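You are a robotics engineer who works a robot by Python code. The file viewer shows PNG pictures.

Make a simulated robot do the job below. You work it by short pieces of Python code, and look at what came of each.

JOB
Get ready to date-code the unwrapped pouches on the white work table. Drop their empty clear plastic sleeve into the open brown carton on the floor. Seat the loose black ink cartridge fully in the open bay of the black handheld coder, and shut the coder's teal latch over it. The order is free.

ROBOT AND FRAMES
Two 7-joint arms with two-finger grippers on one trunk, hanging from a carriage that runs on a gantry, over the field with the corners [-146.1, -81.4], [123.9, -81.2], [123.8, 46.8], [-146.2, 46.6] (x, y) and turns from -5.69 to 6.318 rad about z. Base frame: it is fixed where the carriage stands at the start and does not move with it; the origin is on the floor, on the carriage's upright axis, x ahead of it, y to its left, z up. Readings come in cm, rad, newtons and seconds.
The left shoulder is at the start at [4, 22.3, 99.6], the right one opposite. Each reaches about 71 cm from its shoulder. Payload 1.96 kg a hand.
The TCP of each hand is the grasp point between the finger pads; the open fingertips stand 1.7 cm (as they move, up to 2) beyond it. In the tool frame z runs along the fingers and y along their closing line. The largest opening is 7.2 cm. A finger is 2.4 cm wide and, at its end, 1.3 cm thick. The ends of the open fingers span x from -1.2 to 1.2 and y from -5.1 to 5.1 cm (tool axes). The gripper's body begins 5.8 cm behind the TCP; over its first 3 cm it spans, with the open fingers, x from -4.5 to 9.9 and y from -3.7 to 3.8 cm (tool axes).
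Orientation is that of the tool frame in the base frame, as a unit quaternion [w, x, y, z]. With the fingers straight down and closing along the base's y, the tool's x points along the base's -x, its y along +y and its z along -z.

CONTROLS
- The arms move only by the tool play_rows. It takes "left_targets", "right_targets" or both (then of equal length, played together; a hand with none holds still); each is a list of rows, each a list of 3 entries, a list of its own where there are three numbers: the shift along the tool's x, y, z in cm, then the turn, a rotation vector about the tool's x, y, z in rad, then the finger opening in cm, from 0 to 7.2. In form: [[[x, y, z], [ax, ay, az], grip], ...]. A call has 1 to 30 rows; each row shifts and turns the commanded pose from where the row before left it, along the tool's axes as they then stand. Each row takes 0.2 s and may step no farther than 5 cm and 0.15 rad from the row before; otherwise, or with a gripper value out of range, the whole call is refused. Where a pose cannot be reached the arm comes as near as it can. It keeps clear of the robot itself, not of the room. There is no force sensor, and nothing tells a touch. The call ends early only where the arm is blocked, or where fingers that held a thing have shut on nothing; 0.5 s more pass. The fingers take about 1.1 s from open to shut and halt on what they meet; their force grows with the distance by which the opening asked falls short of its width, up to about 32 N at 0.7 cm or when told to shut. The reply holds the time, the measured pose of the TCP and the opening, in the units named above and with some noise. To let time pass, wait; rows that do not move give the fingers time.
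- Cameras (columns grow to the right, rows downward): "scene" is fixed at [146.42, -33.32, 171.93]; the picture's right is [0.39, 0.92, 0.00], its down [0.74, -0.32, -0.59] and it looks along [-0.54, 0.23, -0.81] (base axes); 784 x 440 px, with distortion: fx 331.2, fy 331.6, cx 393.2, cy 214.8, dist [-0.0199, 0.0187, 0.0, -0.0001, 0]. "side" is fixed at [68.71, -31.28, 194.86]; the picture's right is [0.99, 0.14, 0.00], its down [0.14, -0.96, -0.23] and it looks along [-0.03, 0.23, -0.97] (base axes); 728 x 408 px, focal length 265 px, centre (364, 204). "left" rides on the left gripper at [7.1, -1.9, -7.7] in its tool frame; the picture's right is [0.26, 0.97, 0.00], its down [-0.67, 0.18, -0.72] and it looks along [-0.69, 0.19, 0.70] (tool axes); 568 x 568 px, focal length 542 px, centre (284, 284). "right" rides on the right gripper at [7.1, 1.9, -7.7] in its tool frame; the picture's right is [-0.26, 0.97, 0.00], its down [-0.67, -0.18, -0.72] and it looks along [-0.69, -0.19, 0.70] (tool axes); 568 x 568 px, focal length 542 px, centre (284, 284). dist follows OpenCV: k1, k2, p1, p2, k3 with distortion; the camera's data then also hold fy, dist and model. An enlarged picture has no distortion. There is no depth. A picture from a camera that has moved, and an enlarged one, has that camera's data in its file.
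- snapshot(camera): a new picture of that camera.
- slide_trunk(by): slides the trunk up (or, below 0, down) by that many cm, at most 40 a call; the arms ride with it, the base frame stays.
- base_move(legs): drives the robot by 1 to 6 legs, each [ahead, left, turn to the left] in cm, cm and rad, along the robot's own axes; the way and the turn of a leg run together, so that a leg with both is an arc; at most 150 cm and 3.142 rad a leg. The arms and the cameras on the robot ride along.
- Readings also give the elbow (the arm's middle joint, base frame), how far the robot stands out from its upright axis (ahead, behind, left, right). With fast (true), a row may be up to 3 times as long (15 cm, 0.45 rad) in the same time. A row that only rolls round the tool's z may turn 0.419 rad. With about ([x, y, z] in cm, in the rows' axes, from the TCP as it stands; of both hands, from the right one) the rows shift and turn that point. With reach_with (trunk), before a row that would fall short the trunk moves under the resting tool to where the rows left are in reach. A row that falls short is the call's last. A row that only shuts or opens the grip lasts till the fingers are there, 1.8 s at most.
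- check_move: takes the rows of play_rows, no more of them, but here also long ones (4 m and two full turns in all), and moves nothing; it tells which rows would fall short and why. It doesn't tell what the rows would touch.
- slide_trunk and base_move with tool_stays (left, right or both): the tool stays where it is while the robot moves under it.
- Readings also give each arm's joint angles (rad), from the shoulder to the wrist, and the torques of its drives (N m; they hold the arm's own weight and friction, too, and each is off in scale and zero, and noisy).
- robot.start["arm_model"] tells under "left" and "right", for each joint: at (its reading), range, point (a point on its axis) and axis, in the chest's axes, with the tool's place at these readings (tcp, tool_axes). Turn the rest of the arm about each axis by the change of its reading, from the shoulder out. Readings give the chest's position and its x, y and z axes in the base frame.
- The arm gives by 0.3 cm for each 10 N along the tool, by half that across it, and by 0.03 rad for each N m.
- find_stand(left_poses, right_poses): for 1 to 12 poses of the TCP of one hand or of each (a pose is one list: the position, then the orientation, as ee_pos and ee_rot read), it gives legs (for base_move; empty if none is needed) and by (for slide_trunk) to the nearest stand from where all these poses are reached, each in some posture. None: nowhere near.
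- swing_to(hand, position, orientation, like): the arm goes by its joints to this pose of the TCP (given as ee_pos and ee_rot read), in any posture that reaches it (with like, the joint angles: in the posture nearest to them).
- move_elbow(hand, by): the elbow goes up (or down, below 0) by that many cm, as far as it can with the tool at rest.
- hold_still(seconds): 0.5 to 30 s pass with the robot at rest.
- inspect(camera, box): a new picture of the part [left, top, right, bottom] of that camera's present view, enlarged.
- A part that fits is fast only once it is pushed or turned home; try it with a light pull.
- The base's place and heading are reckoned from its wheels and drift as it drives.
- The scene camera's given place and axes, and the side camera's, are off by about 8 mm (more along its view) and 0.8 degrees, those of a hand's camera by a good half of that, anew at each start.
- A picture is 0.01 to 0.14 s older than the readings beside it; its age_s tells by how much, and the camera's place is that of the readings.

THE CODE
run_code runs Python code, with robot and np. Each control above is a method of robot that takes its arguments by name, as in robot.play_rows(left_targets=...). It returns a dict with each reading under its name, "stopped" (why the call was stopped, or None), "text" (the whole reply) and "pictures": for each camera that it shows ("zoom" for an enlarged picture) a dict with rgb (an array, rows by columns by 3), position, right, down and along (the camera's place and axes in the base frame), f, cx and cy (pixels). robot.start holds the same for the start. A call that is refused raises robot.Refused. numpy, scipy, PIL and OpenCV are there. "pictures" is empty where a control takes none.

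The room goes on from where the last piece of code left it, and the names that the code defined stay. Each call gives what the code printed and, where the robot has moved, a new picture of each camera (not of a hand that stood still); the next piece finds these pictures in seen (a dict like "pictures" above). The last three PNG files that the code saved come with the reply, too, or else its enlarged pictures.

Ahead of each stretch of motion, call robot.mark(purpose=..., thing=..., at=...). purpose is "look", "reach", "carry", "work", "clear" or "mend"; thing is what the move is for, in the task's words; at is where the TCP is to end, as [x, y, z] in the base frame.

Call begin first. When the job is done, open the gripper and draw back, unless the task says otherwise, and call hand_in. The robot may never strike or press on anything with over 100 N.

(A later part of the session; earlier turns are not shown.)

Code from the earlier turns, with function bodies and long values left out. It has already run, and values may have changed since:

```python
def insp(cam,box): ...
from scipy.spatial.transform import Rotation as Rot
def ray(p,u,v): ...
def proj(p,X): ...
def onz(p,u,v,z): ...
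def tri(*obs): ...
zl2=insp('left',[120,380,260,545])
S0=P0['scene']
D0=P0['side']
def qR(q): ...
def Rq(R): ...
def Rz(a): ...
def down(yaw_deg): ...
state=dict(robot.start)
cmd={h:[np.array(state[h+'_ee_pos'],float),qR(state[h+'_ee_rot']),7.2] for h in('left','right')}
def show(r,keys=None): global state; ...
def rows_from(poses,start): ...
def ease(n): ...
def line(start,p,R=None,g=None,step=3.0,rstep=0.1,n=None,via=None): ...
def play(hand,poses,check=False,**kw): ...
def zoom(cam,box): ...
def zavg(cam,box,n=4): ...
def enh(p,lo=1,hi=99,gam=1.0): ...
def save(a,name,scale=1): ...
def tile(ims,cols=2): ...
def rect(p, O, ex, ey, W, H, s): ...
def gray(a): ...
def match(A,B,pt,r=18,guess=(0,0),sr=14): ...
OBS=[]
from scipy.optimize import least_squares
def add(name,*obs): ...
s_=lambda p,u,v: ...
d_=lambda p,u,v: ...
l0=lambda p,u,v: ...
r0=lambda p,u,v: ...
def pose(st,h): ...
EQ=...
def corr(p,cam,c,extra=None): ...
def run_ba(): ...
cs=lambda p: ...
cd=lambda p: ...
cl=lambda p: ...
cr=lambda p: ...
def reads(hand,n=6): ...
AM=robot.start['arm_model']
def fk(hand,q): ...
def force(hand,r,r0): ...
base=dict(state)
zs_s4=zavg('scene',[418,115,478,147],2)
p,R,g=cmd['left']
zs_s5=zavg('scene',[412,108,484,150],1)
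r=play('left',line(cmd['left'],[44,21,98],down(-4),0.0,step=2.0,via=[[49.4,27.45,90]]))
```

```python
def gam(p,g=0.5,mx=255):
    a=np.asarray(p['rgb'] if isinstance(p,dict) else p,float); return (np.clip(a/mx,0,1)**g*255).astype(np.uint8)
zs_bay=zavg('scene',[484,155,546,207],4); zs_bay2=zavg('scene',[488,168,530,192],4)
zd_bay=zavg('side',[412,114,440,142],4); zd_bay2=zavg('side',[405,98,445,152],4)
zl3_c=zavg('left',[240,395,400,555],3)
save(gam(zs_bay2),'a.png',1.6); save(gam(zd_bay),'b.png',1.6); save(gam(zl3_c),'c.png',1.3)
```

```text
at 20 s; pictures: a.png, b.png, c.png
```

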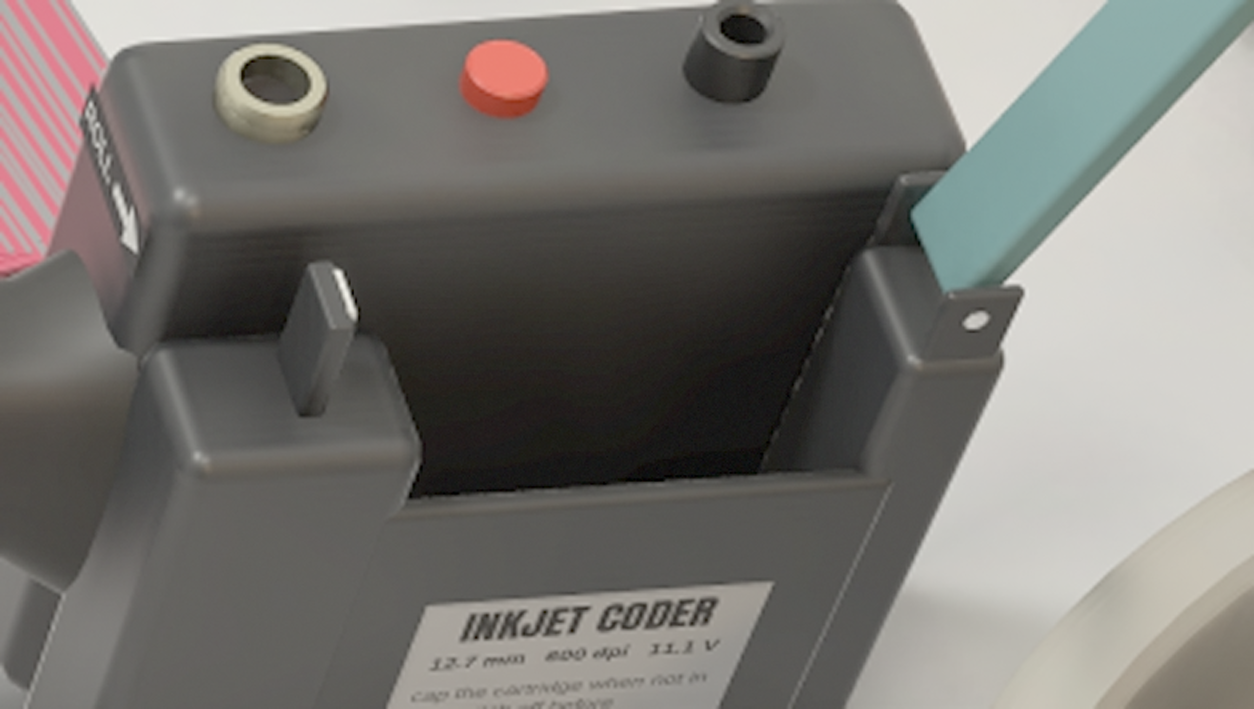

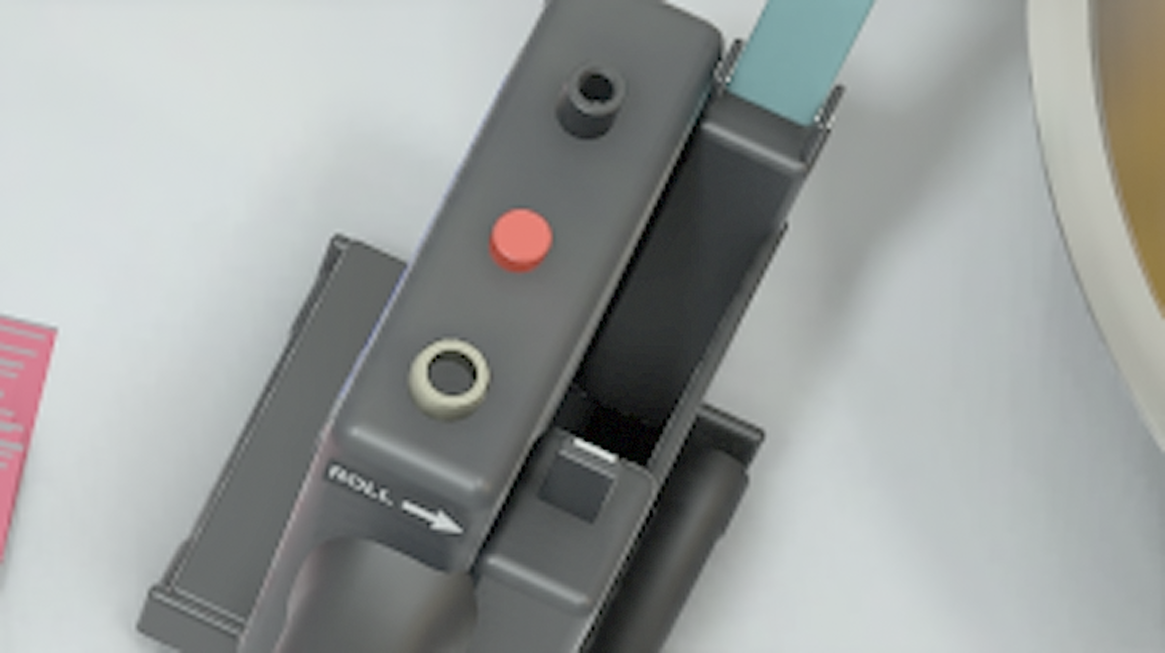

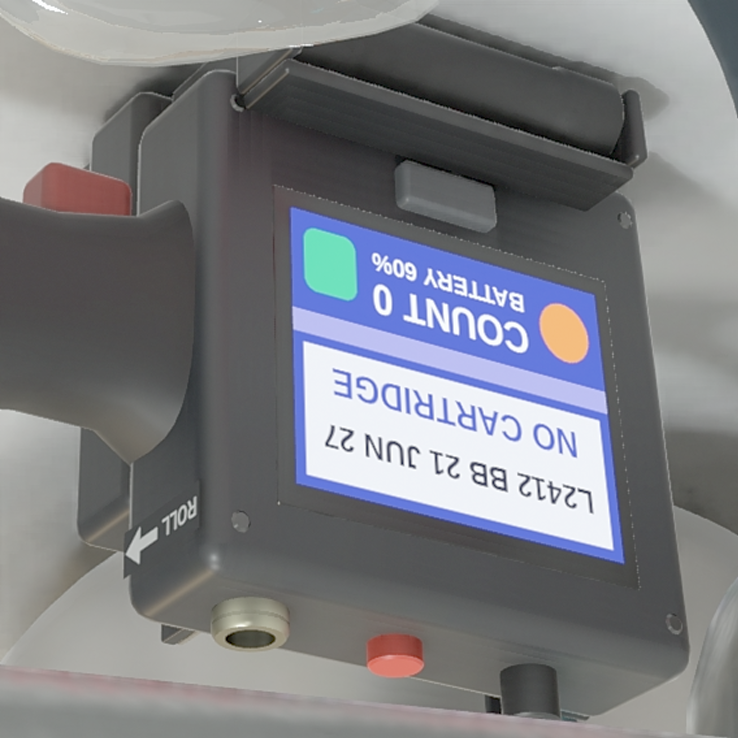

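```python
k=1.6
OBS=[o for o in OBS if o[0] not in('red','knob','ring')]
l3=lambda u,v:('left','L3',zl3_c,u/1.3,v/1.3)
sb=lambda u,v:s_(zs_bay2,u/k,v/k); db=lambda u,v:d_(zd_bay,u/k,v/k)
add('red',sb(506,70),db(523,236),l0(zl2,178,446),l3(395,665))
add('knob',sb(744,28),db(596,86),l0(zl2,263,484))
add('ring',sb(275,79),db(451,373),l3(251,638))
add('arrow',sb(136,257),db(464,529),l3(124,553))
add('scr_tr',l0(zl2,333,393),l3(624,565)); add('scr_br',l0(zl2,350,236),l3(595,294)); add('scr_bl',l0(zl2,149,175),l3(291,207))
add('catch_a',sb(332,268),db(575,441)); add('catch_b',sb(355,318),db(616,459))
add('catch_base',sb(300,414),db(592,522))
add('wall_far',sb(891,482),db(788,224))
add('latch_root_in',sb(911,215),db(726,91)); add('latch_root_out',sb(948,291),db(808,126))
add('ear_far',sb(1023,288),db(844,87))
add('blk_corner',sb(203,461),db(582,602)); add('post_corner',sb(914,363),db(799,169))
EQ+= [('scr_br','scr_bl',2,.02),('scr_tr','scr_br',0,.02),('scr_tr','scr_br',1,.02),('catch_a','catch_b',2,.02),('latch_root_in','latch_root_out',2,.02)]
(CAL,PTS,TP),(sC,sP,sT)=run_ba()
for kk in ('scene','side','left','right'): print(kk,CAL[kk][:3],np.degrees(CAL[kk][3:]))
d=PTS['knob']-PTS['ring']; print('axis',np.degrees(np.arctan2(d[1],d[0])));d2=PTS['scr_br']-PTS['scr_bl']; print('axis',np.degrees(np.arctan2(d2[1],d2[0])))
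th=np.arctan2(d[1],d[0]); A_=np.array([np.cos(th),np.sin(th),0]); N_=np.array([np.sin(th),-np.cos(th),0]); O_=np.r_[PTS['red'][:2],0]
def loc(X): return np.array([(X-O_)@A_,(X-O_)@N_,X[2]])
for n in ['red','knob','ring','arrow','scr_tr','scr_br','scr_bl','catch_a','catch_b','catch_base','wall_far','latch_root_in','latch_root_out','ear_far','blk_corner','post_corner']: print(n,PTS[n],loc(PTS[n]))
for n in PTS:
    if n.startswith('k_'): print(n,PTS[n])
print('chair back L',tri((cs(S0),384,307),(cd(D0),455,254)))
print('chair back R',tri((cs(S0),502,430),(cd(D0),562,243)))
print('cabinet corner',tri((cs(S0),191,373),(cd(D0),356,391)))
save(gam(zs_bay,.7),'a.png',1.6); save(gam(zd_bay2,.7),'b.png',1.6)
```

```text
cost 34.594559620358446 [('arrow', 'd', array([-0.48,  1.99])), ('latch_root_in', 'd', array([1.83, 0.42])), ('latch_root_out', 's', array([0.  , 1.91]))]
scene [-0.61  0.23  1.37] [-0.01 -0.13  0.75]
side [0.28 0.41 0.01] [-0.43  0.35 -0.15]
left [-0.09  0.12  1.21] [-0.   -0.17 -0.06]
right [-0.07 -0.24 -0.13] [ 0.27 -0.02  0.15]
axis 70.93073947355813
axis 71.1827955146242
red [87.19 33.01 87.45] [ 0.    0.   87.45]
knob [88.22 36.04 87.98] [ 3.21 -0.02 87.98]
ring [86.1  29.9  87.55] [-3.3  -0.02 87.55]
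arrow [86.94 27.55 85.82] [-5.24  1.54 85.82]
scr_tr [86.9  37.88 85.26] [ 4.51 -1.86 85.26]
scr_br [86.9  37.88 79.43] [ 4.51 -1.87 79.43]
scr_bl [84.37 30.46 79.43] [-3.33 -1.83 79.43]
catch_a [88.73 29.36 86.54] [-2.94  2.64 86.54]
catch_b [89.6  29.13 86.53] [-2.88  3.54 86.53]
catch_base [89.58 28.77 84.68] [-3.22  3.64 84.68]
wall_far [93.13 36.58 83.29] [ 5.32  4.44 83.29]
latch_root_in [91.07 37.27 86.5 ] [ 5.29  2.27 86.5 ]
latch_root_out [92.57 36.78 86.51] [ 5.32  3.85 86.51]
ear_far [93.16 37.42 86.95] [ 6.12  4.2  86.95]
blk_corner [89.6  27.22 84.42] [-4.68  4.16 84.42]
post_corner [92.76 36.45 85.47] [ 5.08  4.14 85.47]
k_bn+ [99.74 13.78 74.96]
k_bn- [97.96 13.78 74.96]
k_tf+ [99.76 19.62 85.61]
k_tf- [97.96 19.66 85.51]
k_tn+ [99.75 13.77 85.58]
k_tn- [97.97 13.79 85.52]
chair back L (array([110.18, -21.46,  71.96]), array([0.77, 0.77]))
chair back R (array([150.79, -10.53,  83.11]), array([0.12, 0.12]))
cabinet corner (array([  76.66, -111.33,   -1.05]), array([0.03, 0.03]))
at 20 s; pictures: a.png, b.png
```

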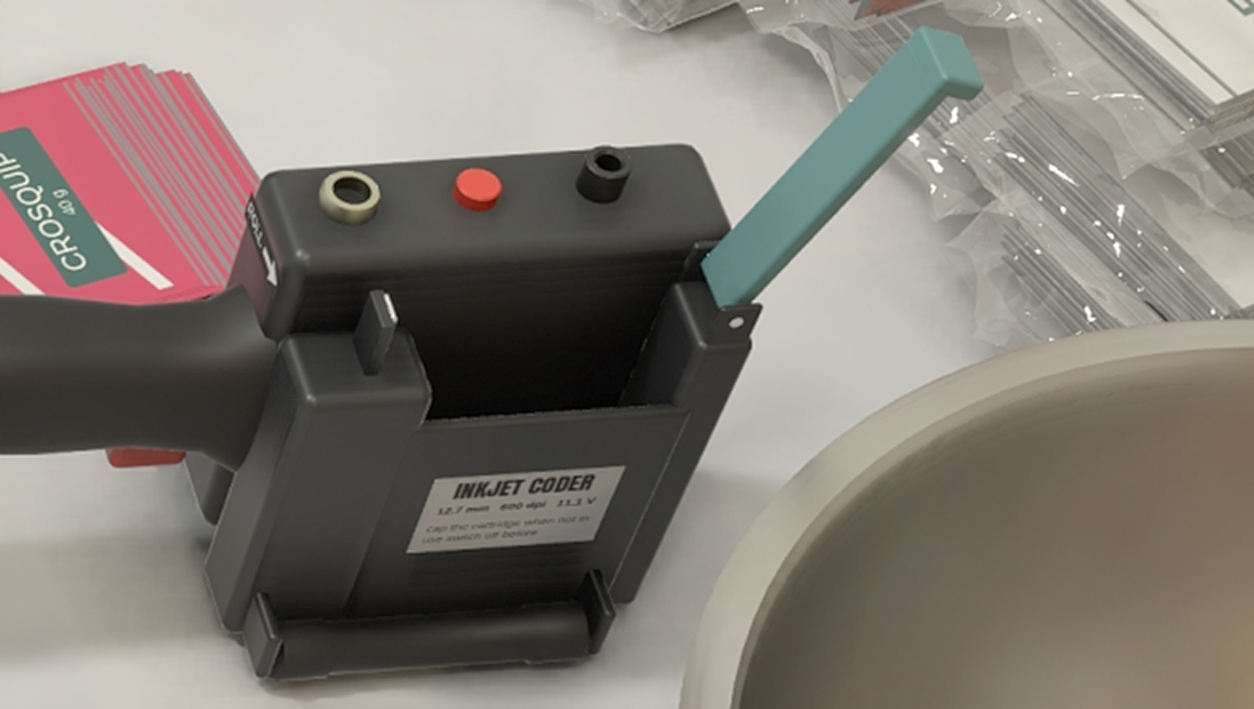

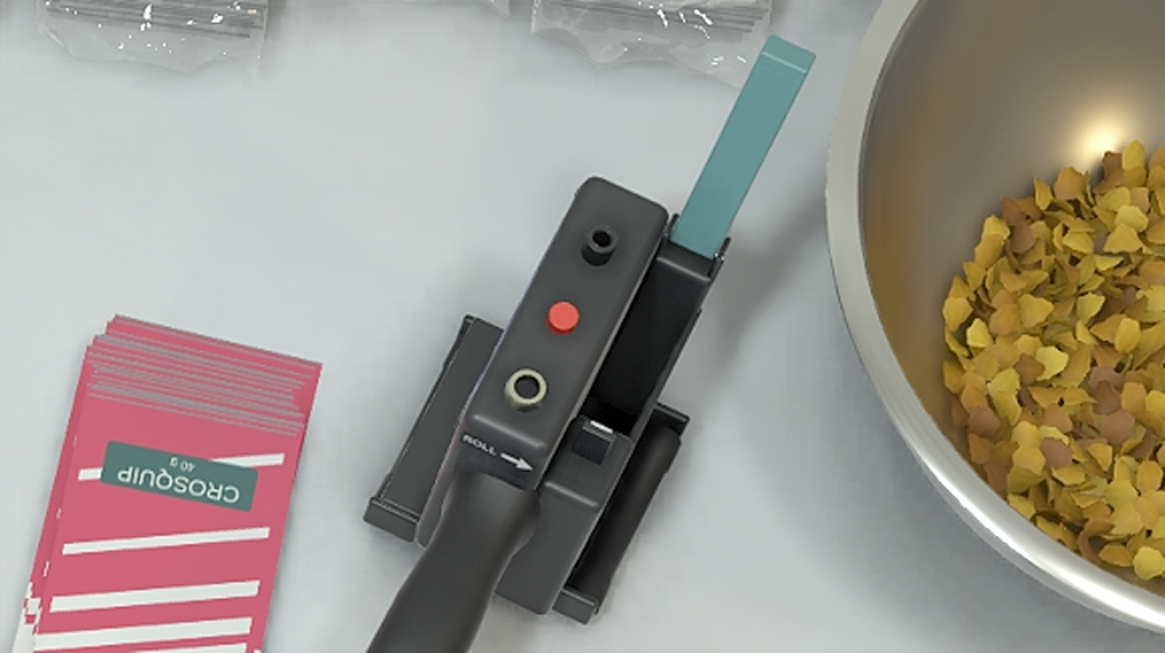

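```python
def leg_to(x,y,hd_deg):
    x0,y0,h0=state['robot x, y, heading']; t=np.radians(hd_deg)-h0
    d=Rz(-h0-t/2)@np.array([x-x0,y-y0,0])/np.sinc(t/2/np.pi)
    return [float(d[0]),float(d[1]),float(t)]
def resync(r):
    for h in('left','right'): cmd[h][0]=np.array(r[h+'_ee_pos'],float); cmd[h][1]=qR(r[h+'_ee_rot'])
print('crate foot',onz(cd(D0),455,338,0),onz(cd(D0),450,405,0))
lg=leg_to(52,-49,-40); print(lg)
r=robot.base_move(legs=[lg]); show(r); resync(r)
```

```text
crate foot [138.15 -70.2    0.  ] [ 137.63 -110.27    0.  ]
[66.8850663875124, -28.56939575829105, -0.6991317007977318]
t 22.2 stopped: stopped in leg 1: the robot was blocked; the commanded pose is now the measured one
   left_ee_pos [53.38, 13.87, 97.97]
   left_ee_rot [-0.006, 0.075, 0.997, 0.007]
   left_gripper_width 0.16
   left_joint angles [2.616, -0.182, -0.398, 1.393, -0.935, -1.161, 0.555]
   left_joint torques [9.89, 0.14, -1.25, -6.94, -0.06, -0.15, 0.11]
   left_elbow [28.72, 12.98, 120.75]
   right_ee_pos [44.19, -10.67, 100.89]
   right_ee_rot [0.001, 0.043, 0.999, 0.0]
   right_gripper_width 7.22
   right_joint angles [2.779, -0.073, 0.742, 1.52, 0.63, -1.243, 0.119]
   right_joint torques [6.33, 4.18, 0.37, -6.18, 0.01, -0.11, -0.05]
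   right_elbow [21.55, -23.59, 123.0]
   trunk travel left (down, up) [-31.9, 52.1]
   robot x, y, heading [8.39, -3.96, -0.089]
   stands out [48.6, 9.4, 30.3, 28.2]
   chest position [8.06, -3.96, 99.68]
   stopped in leg 1 the robot was blocked; the commanded pose is now the measured one
at 22 s; pictures: scene, right, left, side
```

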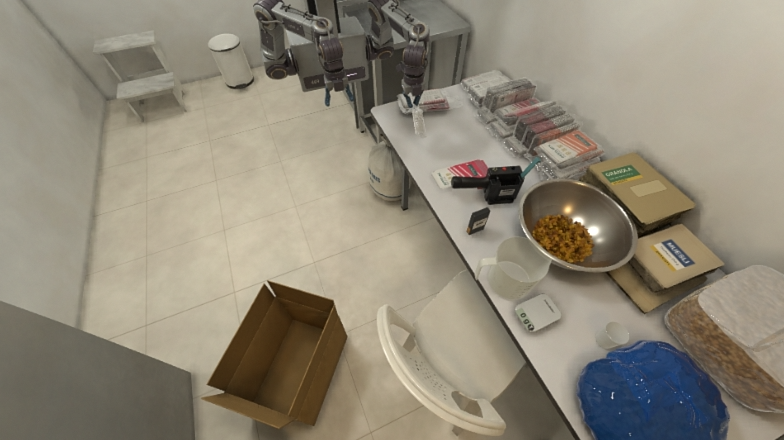

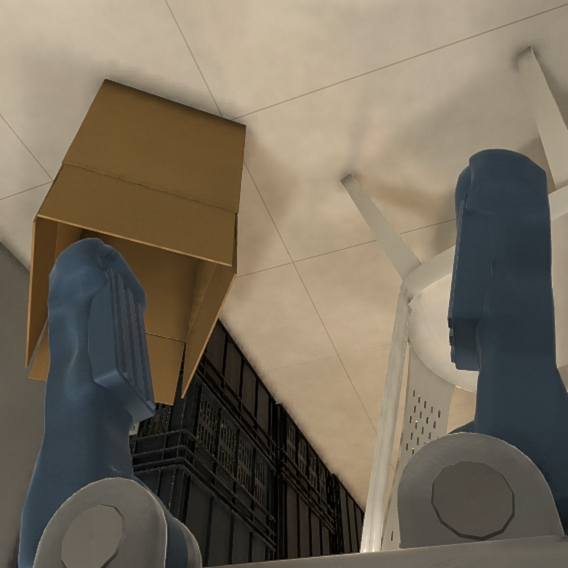

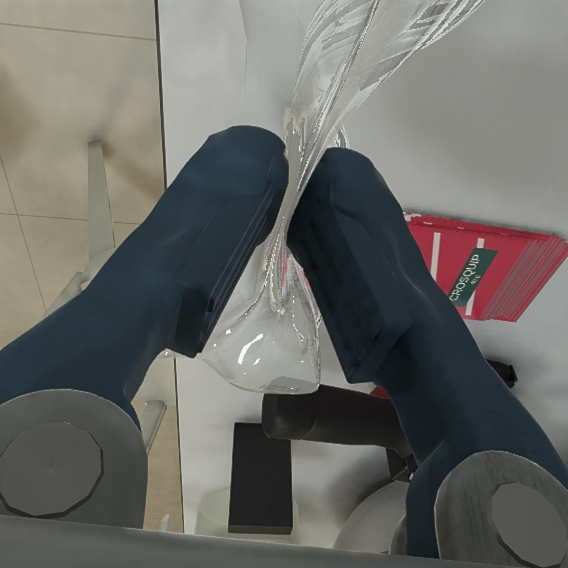

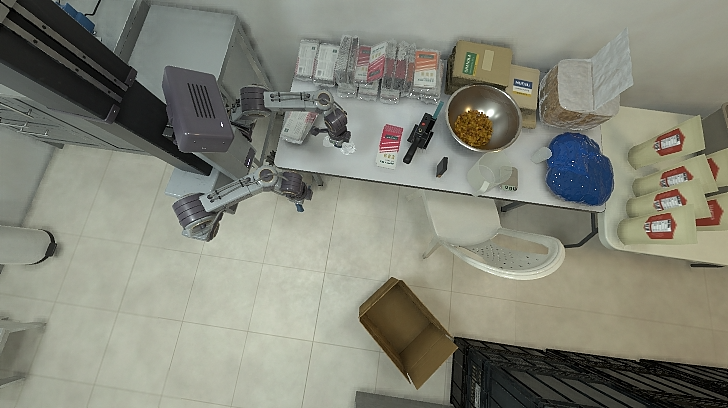

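```python
print(r['text'])
a=zoom('scene',[240,0,480,150]); b=zoom('side',[100,30,380,250]); c=zoom('scene',[385,70,455,145])
```

```text
time_s: 22.2
left_ee_pos: [53.38, 13.87, 97.97]
left_ee_rot: [-0.006, 0.075, 0.997, 0.007]
left_gripper_width: 0.16
left_joint angles: [2.616, -0.182, -0.398, 1.393, -0.935, -1.161, 0.555]
left_joint torques: [9.89, 0.14, -1.25, -6.94, -0.06, -0.15, 0.11]
left_elbow: [28.72, 12.98, 120.75]
right_ee_pos: [44.19, -10.67, 100.89]
right_ee_rot: [0.001, 0.043, 0.999, 0.0]
right_gripper_width: 7.22
right_joint angles: [2.779, -0.073, 0.742, 1.52, 0.63, -1.243, 0.119]
right_joint torques: [6.33, 4.18, 0.37, -6.18, 0.01, -0.11, -0.05]
right_elbow: [21.55, -23.59, 123.0]
trunk travel left (down, up): [-31.9, 52.1]
robot x, y, heading: [8.39, -3.96, -0.089]
stands out: [48.6, 9.4, 30.3, 28.2]
chest position: [8.06, -3.96, 99.68]
chest axes: [[0.9963, -0.0855, 0.0], [0.0855, 0.9963, -0.0001], [0.0, 0.0001, 1.0]]
stopped in leg 1: the robot was blocked; the commanded pose is now the measured one
at 23 s; pictures: 103_zoom.png, 104_zoom.png, 105_zoom.png
```

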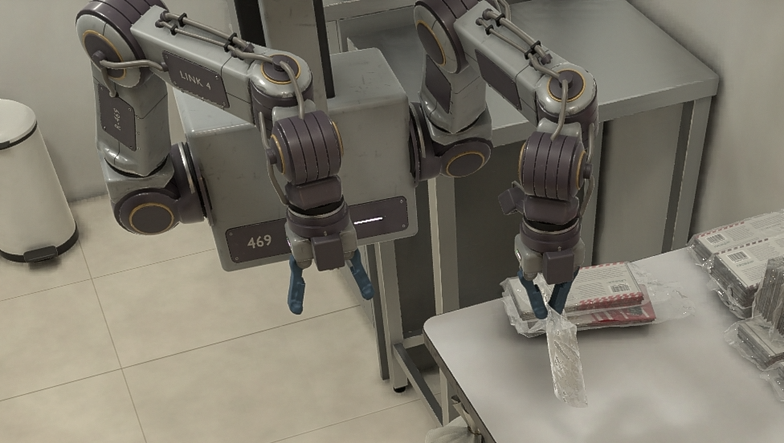

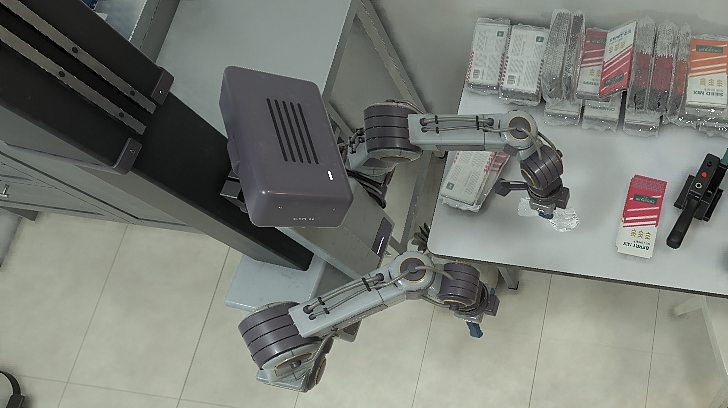

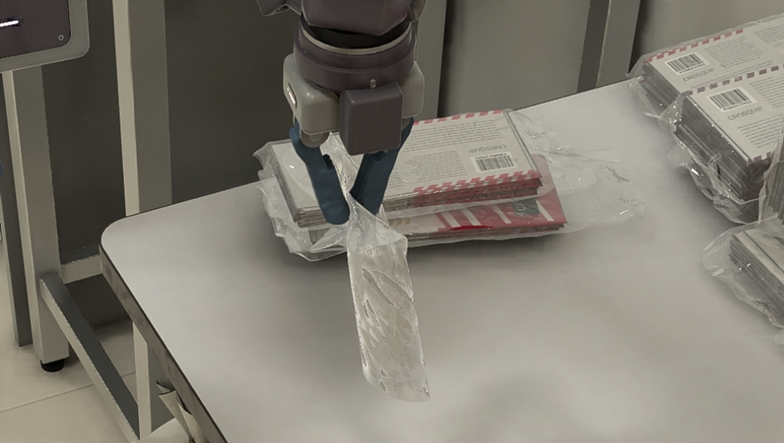

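```python
import time
ims=[]
for i in range(4):
    s=robot.snapshot(camera='left'); ims.append(s['pictures']['left']); print(s['text']); time.sleep(0.3)
save(tile(ims,2),'a.png')
a=zoom('scene',[395,80,437,112]); b=zoom('side',[320,130,365,160]); save(tile([a,b],1),'b.png',1.3)
```

```text
taken
taken
taken
taken
at 23 s; pictures: a.png, b.png
```

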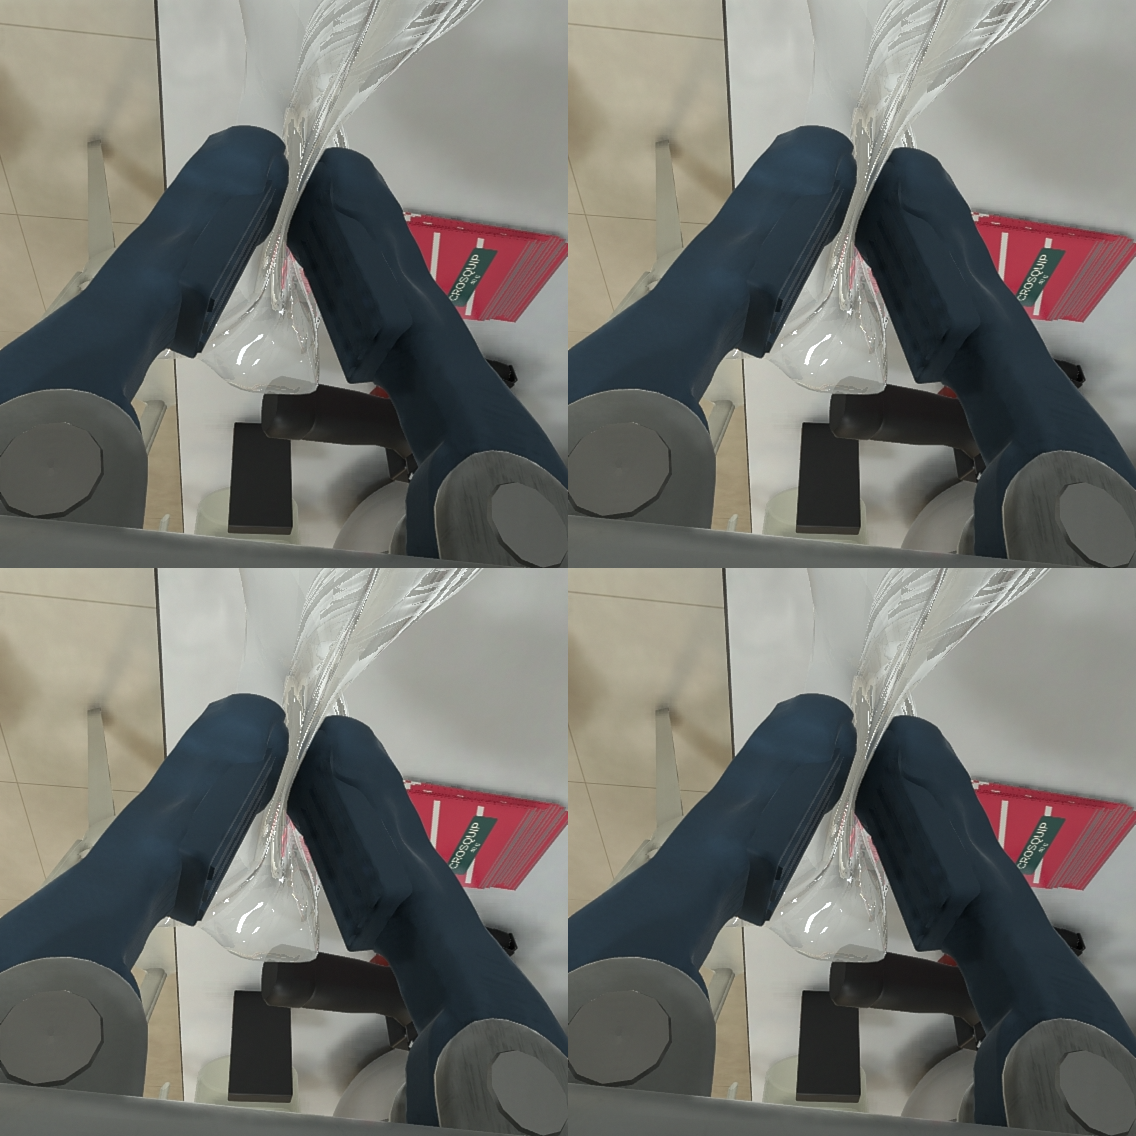

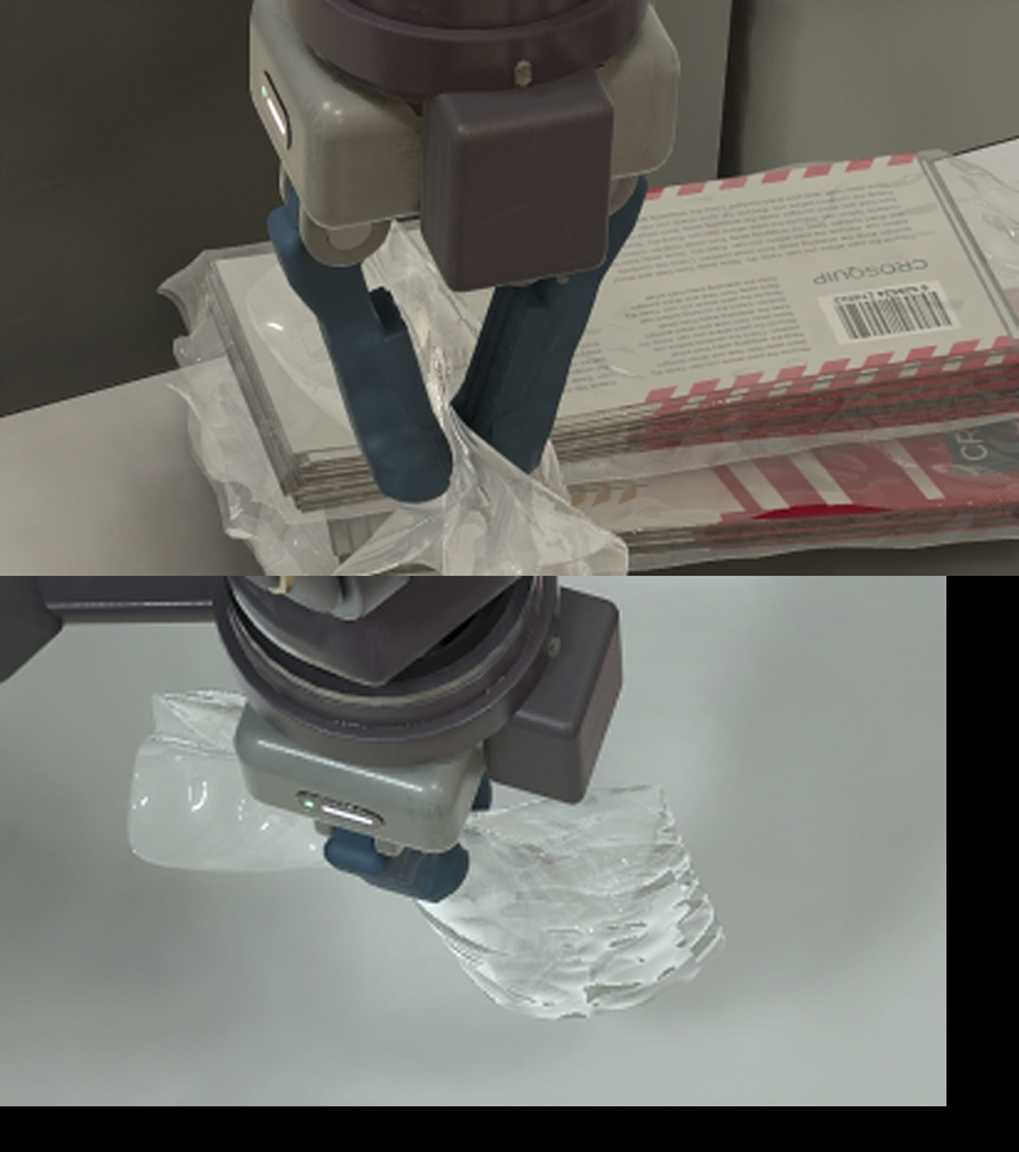

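```python
def legs_to(*ws):
    x0,y0,h0=state['robot x, y, heading']; out=[]
    for x,y,hd in ws:
        t=np.radians(hd)-h0
        d=Rz(-h0-t/2)@np.array([x-x0,y-y0,0])/np.sinc(t/2/np.pi)
        out.append([float(d[0]),float(d[1]),float(t)]); x0,y0,h0=x,y,np.radians(hd)
    return out
robot.mark(purpose='carry',thing='empty clear plastic sleeve',at=[96,-61,55])
lg=legs_to((24,-25,-15),(52,-49,-40)); print(lg)
r=robot.base_move(legs=lg); show(r); resync(r)
```

```text
[[19.065721571938692, -18.01561459678154, -0.1727993877991494], [36.204790710900454, -8.425981097678168, -0.4363323129985824]]
t 24.9 stopped: stopped in leg 1: the robot was blocked; the commanded pose is now the measured one
   left_ee_pos [55.26, 11.2, 98.04]
   left_ee_rot [-0.014, 0.083, 0.996, 0.012]
   left_gripper_width 0.16
   left_joint angles [2.616, -0.18, -0.403, 1.395, -0.935, -1.176, 0.553]
   left_joint torques [9.46, 0.62, -1.33, -7.06, -0.03, -0.11, 0.1]
   left_elbow [31.21, 10.39, 120.61]
   right_ee_pos [45.92, -13.61, 100.79]
   right_ee_rot [0.0, 0.051, 0.999, 0.0]
   right_gripper_width 7.22
   right_joint angles [2.779, -0.073, 0.742, 1.52, 0.63, -1.243, 0.119]
   right_joint torques [6.26, 4.21, 0.27, -6.17, -0.01, -0.08, -0.05]
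   right_elbow [23.06, -26.07, 123.3]
   trunk travel left (down, up) [-31.9, 52.1]
   robot x, y, heading [10.09, -6.27, -0.107]
   stands out [48.6, 9.4, 30.5, 28.2]
   chest position [10.04, -6.02, 99.58]
   stopped in leg 1 the robot was blocked; the commanded pose is now the measured one
at 25 s; pictures: scene, right, left, side
```

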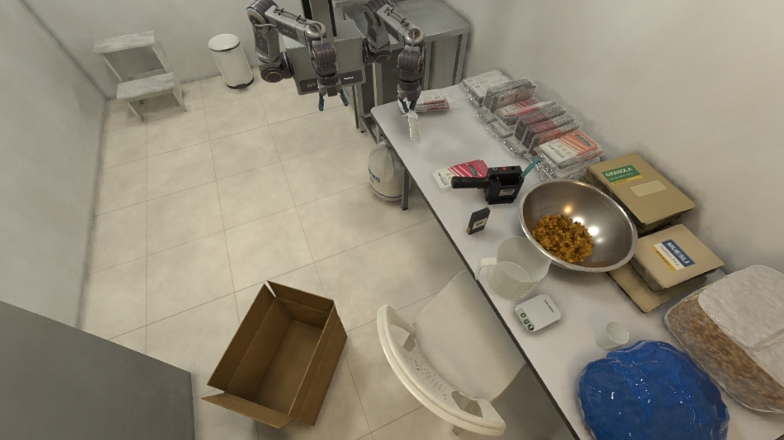

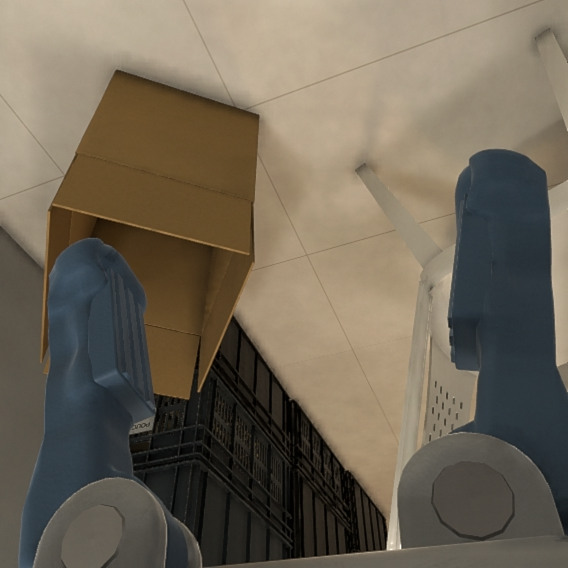

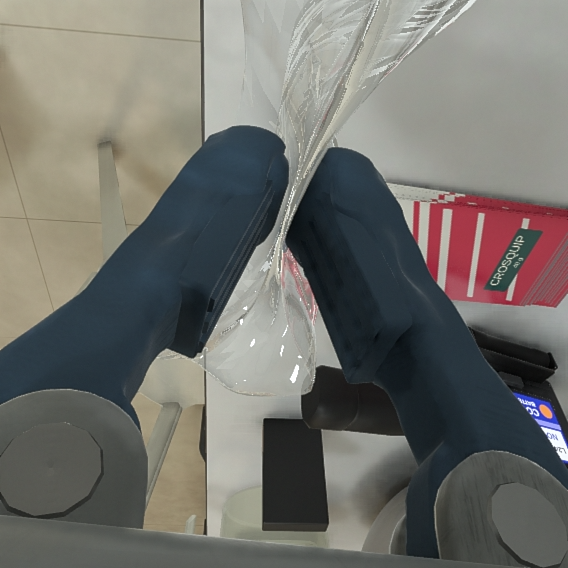

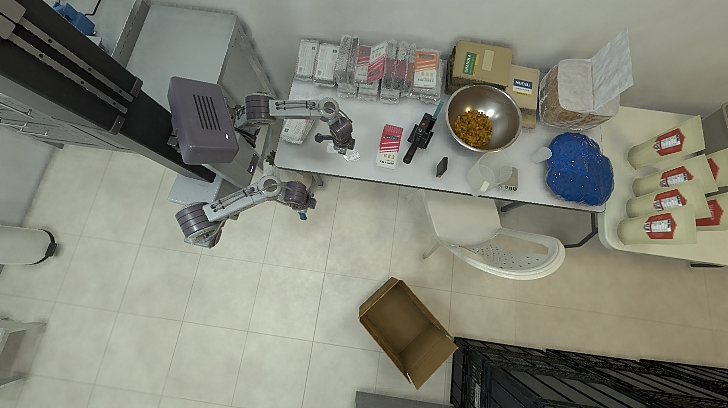

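```python
def ik(hand,p,R,q0,w=0.02):
    rg=np.array(AM[hand]['range']); q0=np.clip(np.array(q0,float),rg[:,0]+1e-4,rg[:,1]-1e-4)
    def f(q):
        t,T,_,_=fk(hand,q); return np.r_[(t-p)/10,Rot.from_matrix(T@R.T).as_rotvec()*3,w*(q-q0)]
    s=least_squares(f,q0,bounds=(rg[:,0],rg[:,1])); e=f(s.x)
    return s.x,np.linalg.norm(e[:3])*10,np.linalg.norm(e[3:6])/3
def tochest(p,R,b):
    M=Rz(b[3]); return M.T@(np.array(p)-np.array(b[:3])),M.T@R
def sim_base(b0,b1,n=10):
    t=b1[3]-b0[3]; v=Rz(-b0[3]-t/2)@np.array([b1[0]-b0[0],b1[1]-b0[1],0])/np.sinc(t/2/np.pi)
    return [np.r_[np.array(b0[:3])+Rz(b0[3]+s*t/2)@v*s*np.sinc(s*t/2/np.pi),b0[3]+s*t] for s in np.linspace(0,1,n+1)[1:]]
b0=[10.04,-6.02,99.66,-0.103]
for hd,sh in((-10,(58,-34)),(-20,(58,-34))):
    print('heading',hd)
    h=np.radians(hd); b1=np.r_[np.array(sh)-(Rz(h)@[4,22.3,0])[:2],99.66,h]; print(b1)
    q=state['left_joint angles']
    for b in sim_base(b0,b1):
        q,e1,e2=ik('left',*tochest(cmd['left'][0],cmd['left'][1],b),q); print(q,round(e1,2),round(e2,3),fk('left',q)[3][3])
    ps=line(cmd['left'],[95,-60,60],down(-75),0,n=12,via=[[85,-5,98],[95,-55,85]])
    print('sweep')
    for p,R,g in ps:
        q,e1,e2=ik('left',*tochest(p,R,b1),q); print(p,q,round(e1,2),round(e2,3),fk('left',q)[3][3])
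```

```text
heading -10
[ 50.19 -55.27  99.66  -0.17]
[ 2.73 -0.26 -0.61  1.67 -0.97 -1.07  0.34] 0.0 0.0 [16.37 17.06 22.51]
[ 2.78 -0.31 -0.82  1.87 -0.96 -1.03  0.09] 0.0 0.0 [14.76 16.15 23.1 ]
[ 2.79 -0.33 -1.03  2.01 -0.92 -1.02 -0.19] 0.0 0.0 [14.12 16.18 23.39]
[ 2.77 -0.29 -1.25  2.09 -0.86 -1.02 -0.48] 0.0 0.0 [14.19 17.44 23.66]
[ 2.74 -0.19 -1.46  2.09 -0.8  -1.02 -0.74] 0.0 0.0 [14.43 20.08 23.94]
[ 2.74 -0.04 -1.63  2.03 -0.76 -1.02 -0.96] 0.0 0.0 [14.1  23.96 24.12]
[ 2.78  0.13 -1.76  1.9  -0.74 -1.03 -1.11] 0.0 0.0 [12.55 28.46 23.99]
[ 2.87  0.32 -1.87  1.71 -0.73 -1.06 -1.21] 0.0 0.0 [ 9.58 32.91 23.29]
[ 2.97  0.57 -2.09  1.37 -1.03 -1.09 -1.05] 0.01 0.0 [ 6.23 38.36 20.56]
[ 2.97  0.84 -2.44  1.05 -1.47 -0.83 -0.81] 2.37 0.069 [ 4.71 42.8  16.28]
sweep
[58.76  9.08 97.97] [ 2.97  0.79 -2.31  1.05 -1.47 -0.94 -0.76] 0.9 0.026 [ 5.1  42.15 17.04]
[63.76  5.27 97.62] [ 2.76  0.67 -2.15  1.25 -1.47 -0.9  -0.81] 0.0 0.0 [ 9.63 40.32 18.15]
[69.45 -0.36 96.77] [ 2.48  0.46 -2.03  1.57 -1.47 -0.79 -0.92] 0.0 0.0 [16.74 36.11 18.25]
[75.14 -7.65 95.22] [ 2.29  0.19 -1.9   1.85 -1.47 -0.73 -0.95] 0.0 0.0 [22.26 29.67 17.28]
[ 80.38 -16.16  92.88] [ 2.19 -0.13 -1.76  2.04 -1.47 -0.66 -0.89] 0.0 0.0 [25.1  21.71 15.54]
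[ 84.89 -25.32  89.7 ] [ 2.14 -0.4  -1.55  2.09 -1.47 -0.57 -0.71] 0.37 0.01 [25.15 14.64 13.47]
[ 88.56 -34.53  85.68] [ 2.58 -0.4  -0.64  2.1  -0.76 -0.6  -0.62] 0.0 0.0 [19.03 13.6  19.64]
[ 91.37 -43.12  80.83] [ 2.48 -0.4  -0.3   1.92 -0.58 -0.55 -0.49] 0.0 0.0 [21.01 12.84 17.56]
[ 93.31 -50.42  75.29] [ 2.28 -0.4  -0.09  1.67 -0.38 -0.55 -0.46] 0.0 0.0 [24.09 12.31 13.56]
[ 94.44 -55.77  69.38] [ 2.02 -0.4   0.04  1.4  -0.16 -0.59 -0.54] 0.0 0.0 [26.74 11.99  8.01]
[ 94.91 -58.82  63.91] [ 1.77 -0.4   0.1   1.12  0.03 -0.63 -0.69] 0.0 0.0 [27.95 11.83  2.  ]
[ 95. -60.  60.] [ 1.57 -0.4   0.12  0.9   0.15 -0.66 -0.83] 0.0 0.0 [27.86 11.78 -2.74]
heading -20
[ 46.61 -53.59  99.66  -0.35]
[ 2.74 -0.27 -0.62  1.69 -0.96 -1.07  0.34] 0.0 0.0 [16.12 16.93 22.61]
[ 2.8  -0.33 -0.84  1.91 -0.95 -1.03  0.08] 0.0 0.0 [14.31 15.89 23.23]
[ 2.81 -0.34 -1.07  2.06 -0.9  -1.02 -0.21] 0.0 0.0 [13.54 15.8  23.54]
[ 2.79 -0.31 -1.3   2.15 -0.82 -1.03 -0.51] 0.0 0.0 [13.52 16.99 23.84]
[ 2.77 -0.2  -1.53  2.15 -0.74 -1.03 -0.79] 0.0 0.0 [13.69 19.7  24.21]
[ 2.77 -0.05 -1.72  2.09 -0.68 -1.03 -1.02] 0.0 0.0 [13.16 23.75 24.51]
[ 2.82  0.13 -1.87  1.95 -0.66 -1.03 -1.18] 0.0 0.0 [11.18 28.36 24.46]
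[ 2.94  0.31 -2.    1.75 -0.63 -1.07 -1.28] 0.0 0.0 [ 7.65 32.69 23.77]
[ 2.97  0.74 -2.5   1.26 -1.47 -0.89 -0.82] 0.24 0.007 [ 4.96 41.04 18.26]
[ 2.97  0.8  -2.57  1.28 -1.32 -0.8  -0.96] 3.73 0.106 [ 4.67 42.01 17.23]
sweep
[58.76  9.08 97.97] [ 2.97  0.81 -2.56  1.2  -1.47 -0.8  -0.85] 1.92 0.057 [ 4.64 42.22 16.98]
[63.76  5.27 97.62] [ 2.9   0.73 -2.37  1.25 -1.47 -0.9  -0.81] 0.0 0.0 [ 6.42 41.02 18.15]
[69.45 -0.36 96.77] [ 2.56  0.56 -2.19  1.57 -1.47 -0.79 -0.92] 0.0 0.0 [14.14 38.11 18.25]
[75.14 -7.65 95.22] [ 2.32  0.32 -2.03  1.85 -1.47 -0.73 -0.95] 0.0 0.0 [20.69 32.73 17.28]
[ 80.38 -16.16  92.88] [ 2.18  0.02 -1.86  2.04 -1.47 -0.66 -0.89] 0.0 0.0 [24.87 25.38 15.54]
[ 84.89 -25.32  89.7 ] [ 2.1  -0.28 -1.65  2.11 -1.47 -0.56 -0.71] 0.0 0.0 [26.16 17.83 13.27]
[ 88.56 -34.53  85.68] [ 2.38 -0.4  -0.99  2.08 -1.01 -0.55 -0.56] 0.0 0.0 [22.25 14.22 16.99]
[ 91.37 -43.12  80.83] [ 2.35 -0.4  -0.61  1.9  -0.79 -0.51 -0.41] 0.0 0.0 [23.05 13.54 15.73]
[ 93.31 -50.42  75.29] [ 2.18 -0.4  -0.41  1.65 -0.65 -0.5  -0.32] 0.0 0.0 [25.45 13.11 11.94]
[ 94.44 -55.77  69.38] [ 1.95 -0.4  -0.34  1.36 -0.54 -0.54 -0.29] 0.0 0.0 [27.57 12.93  6.61]
[ 94.91 -58.82  63.91] [ 1.72 -0.39 -0.33  1.08 -0.46 -0.59 -0.31] 0.0 0.0 [28.6  13.3   0.97]
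[ 95. -60.  60.] [ 1.54 -0.35 -0.34  0.86 -0.41 -0.64 -0.34] 0.0 0.0 [28.65 14.07 -3.44]
at 25 s; pictures: none, as the robot has not moved
```

```python
def segdist(a,b,c,d):
    s=np.linspace(0,1,15)[:,None]; P=a+(b-a)*s; Q=c+(d-c)*s
    return np.linalg.norm(P[:,None]-Q[None],axis=2).min()
def armsegs(hand,q):
    t,T,_,pt=fk(hand,q); return [(pt[1],pt[3]),(pt[3],pt[5]),(pt[5],t+2*T[:,2]),(t-8*T[:,2],t-8*T[:,2]+9*T[:,0])]
def armgap(ql,qr): return min(segdist(*a,*b) for a in armsegs('left',ql) for b in armsegs('right',qr))
for hd,sh in((-6,(54,-32)),):
    h=np.radians(hd); b1=np.r_[np.array(sh)-(Rz(h)@[4,22.3,0])[:2],99.66,h]; print(b1)
    q=state['left_joint angles']
    for b in sim_base(b0,b1):
        q,e1,e2=ik('left',*tochest(cmd['left'][0],cmd['left'][1],b),q); print(q,round(e1,2),round(e2,3),fk('left',q)[3][3],armgap(q,state['right_joint angles']))
    ps=line(cmd['left'],[92.5,-58,59],down(-60),0,n=12,via=[[72,-5,98],[88,-30,62]])
    print('sweep')
    for p,R,g in ps:
        q,e1,e2=ik('left',*tochest(p,R,b1),q); print(p,q,round(e1,2),round(e2,3),fk('left',q)[3][3],armgap(q,state['right_joint angles']))
print('chair seat corner',onz(cd(D0),438,238,44),onz(cd(D0),423,195,44),'leg',onz(cd(D0),424,257,0))
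```

```text
[ 47.69 -53.76  99.66  -0.1 ]
[ 2.71 -0.25 -0.6   1.64 -0.97 -1.08  0.35] 0.0 0.0 [16.73 17.32 22.37] 26.420432719727557
[ 2.76 -0.29 -0.79  1.82 -0.97 -1.04  0.12] 0.0 0.0 [15.31 16.58 22.95] 27.326807185246906
[ 2.77 -0.3  -0.98  1.95 -0.95 -1.02 -0.13] 0.0 0.0 [14.74 16.65 23.23] 27.777711728648132
[ 2.75 -0.27 -1.18  2.02 -0.9  -1.02 -0.38] 0.0 0.0 [14.78 17.75 23.45] 28.55927710425078
[ 2.73 -0.19 -1.36  2.03 -0.86 -1.02 -0.62] 0.0 0.0 [15.04 20.   23.66] 29.975569363544285
[ 2.71 -0.07 -1.52  1.99 -0.83 -1.01 -0.82] 0.0 0.0 [14.98 23.32 23.77] 32.00048698851021
[ 2.73  0.09 -1.65  1.88 -0.81 -1.02 -0.97] 0.0 0.0 [14.05 27.36 23.66] 34.18911924069653
[ 2.79  0.26 -1.75  1.73 -0.8  -1.05 -1.07] 0.0 0.0 [11.96 31.61 23.16] 35.82895969226832
[ 2.9   0.43 -1.83  1.51 -0.78 -1.11 -1.14] 0.0 0.0 [ 8.69 35.67 22.03] 36.32920095205636
[ 2.97  0.78 -2.18  0.98 -1.47 -1.01 -0.66] 0.56 0.016 [ 5.36 42.28 16.86] 36.32920095205636
sweep
[57.92  8.54 97.74] [ 2.8   0.7  -2.11  1.16 -1.47 -0.94 -0.72] 0.0 0.0 [ 8.74 40.86 17.86] 36.32920095205636
[61.75  4.42 96.34] [ 2.52  0.55 -2.04  1.47 -1.47 -0.78 -0.86] 0.0 0.0 [15.14 37.95 17.8 ] 36.32920095205636
[66.17 -0.81 93.46] [ 2.28  0.36 -1.94  1.77 -1.46 -0.66 -0.97] 0.0 0.0 [21.14 33.81 16.12] 35.03933770784651
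[70.72 -6.83 89.24] [ 2.09  0.13 -1.81  2.02 -1.44 -0.53 -1.01] 0.0 0.0 [25.76 28.41 13.25] 31.492728713366375
[ 75.15 -13.41  84.09] [ 1.94 -0.11 -1.64  2.17 -1.42 -0.37 -0.94] 0.0 0.0 [28.38 22.04  9.62] 25.84317326731255
[ 79.27 -20.41  78.49] [ 1.81 -0.37 -1.45  2.18 -1.39 -0.17 -0.74] 0.0 0.0 [28.66 15.48  5.72] 19.6002486650501
[ 82.97 -27.68  72.94] [ 2.07 -0.4  -0.79  2.09 -0.85 -0.15 -0.58] 0.0 0.0 [26.66 13.89 10.15] 17.7429522205453
[ 86.15 -35.05  67.93] [ 2.03 -0.4  -0.45  1.88 -0.58 -0.18 -0.44] 0.0 0.0 [27.   13.19  8.69] 17.01555089431268
[ 88.71 -42.25  63.89] [ 1.92 -0.4  -0.24  1.61 -0.37 -0.28 -0.37] 0.0 0.0 [27.71 12.68  5.71] 16.858768068303803
[ 90.61 -48.87  61.1 ] [ 1.77 -0.4  -0.08  1.32 -0.17 -0.44 -0.4 ] 0.0 0.0 [28.14 12.28  2.08] 16.2966371429558
[ 91.84 -54.33  59.58] [ 1.61 -0.4   0.09  1.    0.09 -0.6  -0.55] 0.0 0.0 [27.98 11.86 -1.88] 15.692663966538074
[ 92.5 -58.   59. ] [ 1.39 -0.4   0.41  0.61  0.61 -0.67 -1.04] 0.34 0.008 [26.73 11.07 -6.67] 16.646130244112317
chair seat corner [109.44 -10.65  44.  ] [98.62 13.27 44.  ] leg [112.34 -19.63   0.  ]
at 25 s; pictures: none, as the robot has not moved
```

```python
b1=np.array([54,-52.5,99.66,0.0]); q=state['left_joint angles']; ok=True
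for b in sim_base(b0,b1,14):
    q,e1,e2=ik('left',*tochest(cmd['left'][0],cmd['left'][1],b),q); ok&=e1<0.1
print(q,e1,e2,ok)
for p,R,g in line(cmd['left'],[94,-59,63],down(-60),0,n=12,via=[[74,-5,98],[90,-30,66]]):
    q,e1,e2=ik('left',*tochest(p,R,b1),q); print(p,q,round(e1,2),round(e2,3),round(armgap(q,state['right_joint angles']),1))
if ok:
    r=robot.base_move(legs=legs_to((54,-52.7,0)),tool_stays='left'); show(r); resync(r)
```

```text
[ 2.97  0.62 -2.01  1.26 -1.08 -1.12 -1.08] 0.011557246054281527 0.0003759691640037425 True
[58.07  8.69 97.8 ] [ 2.82  0.52 -1.98  1.44 -1.11 -1.03 -1.11] 0.0 0.0 36.3
[62.14  4.72 96.65] [ 2.64  0.37 -1.91  1.68 -1.13 -0.91 -1.16] 0.0 0.0 36.0
[66.88 -0.43 94.18] [ 2.46  0.18 -1.82  1.95 -1.14 -0.8  -1.21] 0.0 0.0 33.7
[71.8  -6.49 90.45] [ 2.32 -0.04 -1.68  2.19 -1.14 -0.66 -1.2 ] 0.0 0.0 29.2
[ 76.54 -13.22  85.8 ] [ 2.2  -0.28 -1.48  2.34 -1.16 -0.49 -1.08] 0.0 0.0 22.6
[ 80.91 -20.44  80.69] [ 2.36 -0.4  -0.93  2.36 -0.86 -0.32 -0.88] 0.0 0.0 19.9
[ 84.77 -27.97  75.62] [ 2.38 -0.4  -0.44  2.25 -0.59 -0.21 -0.65] 0.0 0.0 18.9
[ 87.99 -35.6   71.05] [ 2.28 -0.4  -0.12  2.04 -0.35 -0.22 -0.49] 0.0 0.0 16.9
[ 90.51 -43.02  67.4 ] [ 2.12 -0.4   0.11  1.77 -0.11 -0.31 -0.45] 0.0 0.0 15.3
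[ 92.3  -49.78  64.9 ] [ 1.94 -0.4   0.31  1.47  0.17 -0.43 -0.55] 0.0 0.0 12.5
[ 93.42 -55.31  63.54] [ 1.7  -0.4   0.57  1.12  0.6  -0.5  -0.86] 0.01 0.0 11.8
[ 94. -59.  63.] [ 1.39 -0.4   1.09  0.68  1.16 -0.2  -1.45] 0.96 0.025 13.5
t 28.8 stopped: None
   left_ee_pos [55.02, 11.32, 98.05]
   left_ee_rot [-0.016, 0.083, 0.996, 0.011]
   left_gripper_width 0.16
   left_joint angles [2.744, -0.29, -0.689, 1.74, -0.993, -1.051, 0.246]
   left_joint torques [7.51, 0.19, -2.1, -6.46, -0.01, -0.1, 0.08]
   left_elbow [33.41, 1.69, 122.36]
   right_ee_pos [52.19, -20.18, 100.7]
   right_ee_rot [-0.001, 0.045, 0.999, 0.0]
   right_gripper_width 7.22
   right_joint angles [2.779, -0.073, 0.742, 1.52, 0.63, -1.243, 0.12]
   right_joint torques [6.32, 3.85, 0.31, -5.85, 0.07, -0.07, -0.02]
   right_elbow [29.34, -32.87, 123.07]
   trunk travel left (down, up) [-31.9, 52.1]
   robot x, y, heading [16.31, -13.26, -0.086]
   stands out [41.7, 9.4, 34.0, 28.2]
   chest position [16.07, -13.05, 99.59]
   cut short leg 1
at 29 s; pictures: scene, right, side
```

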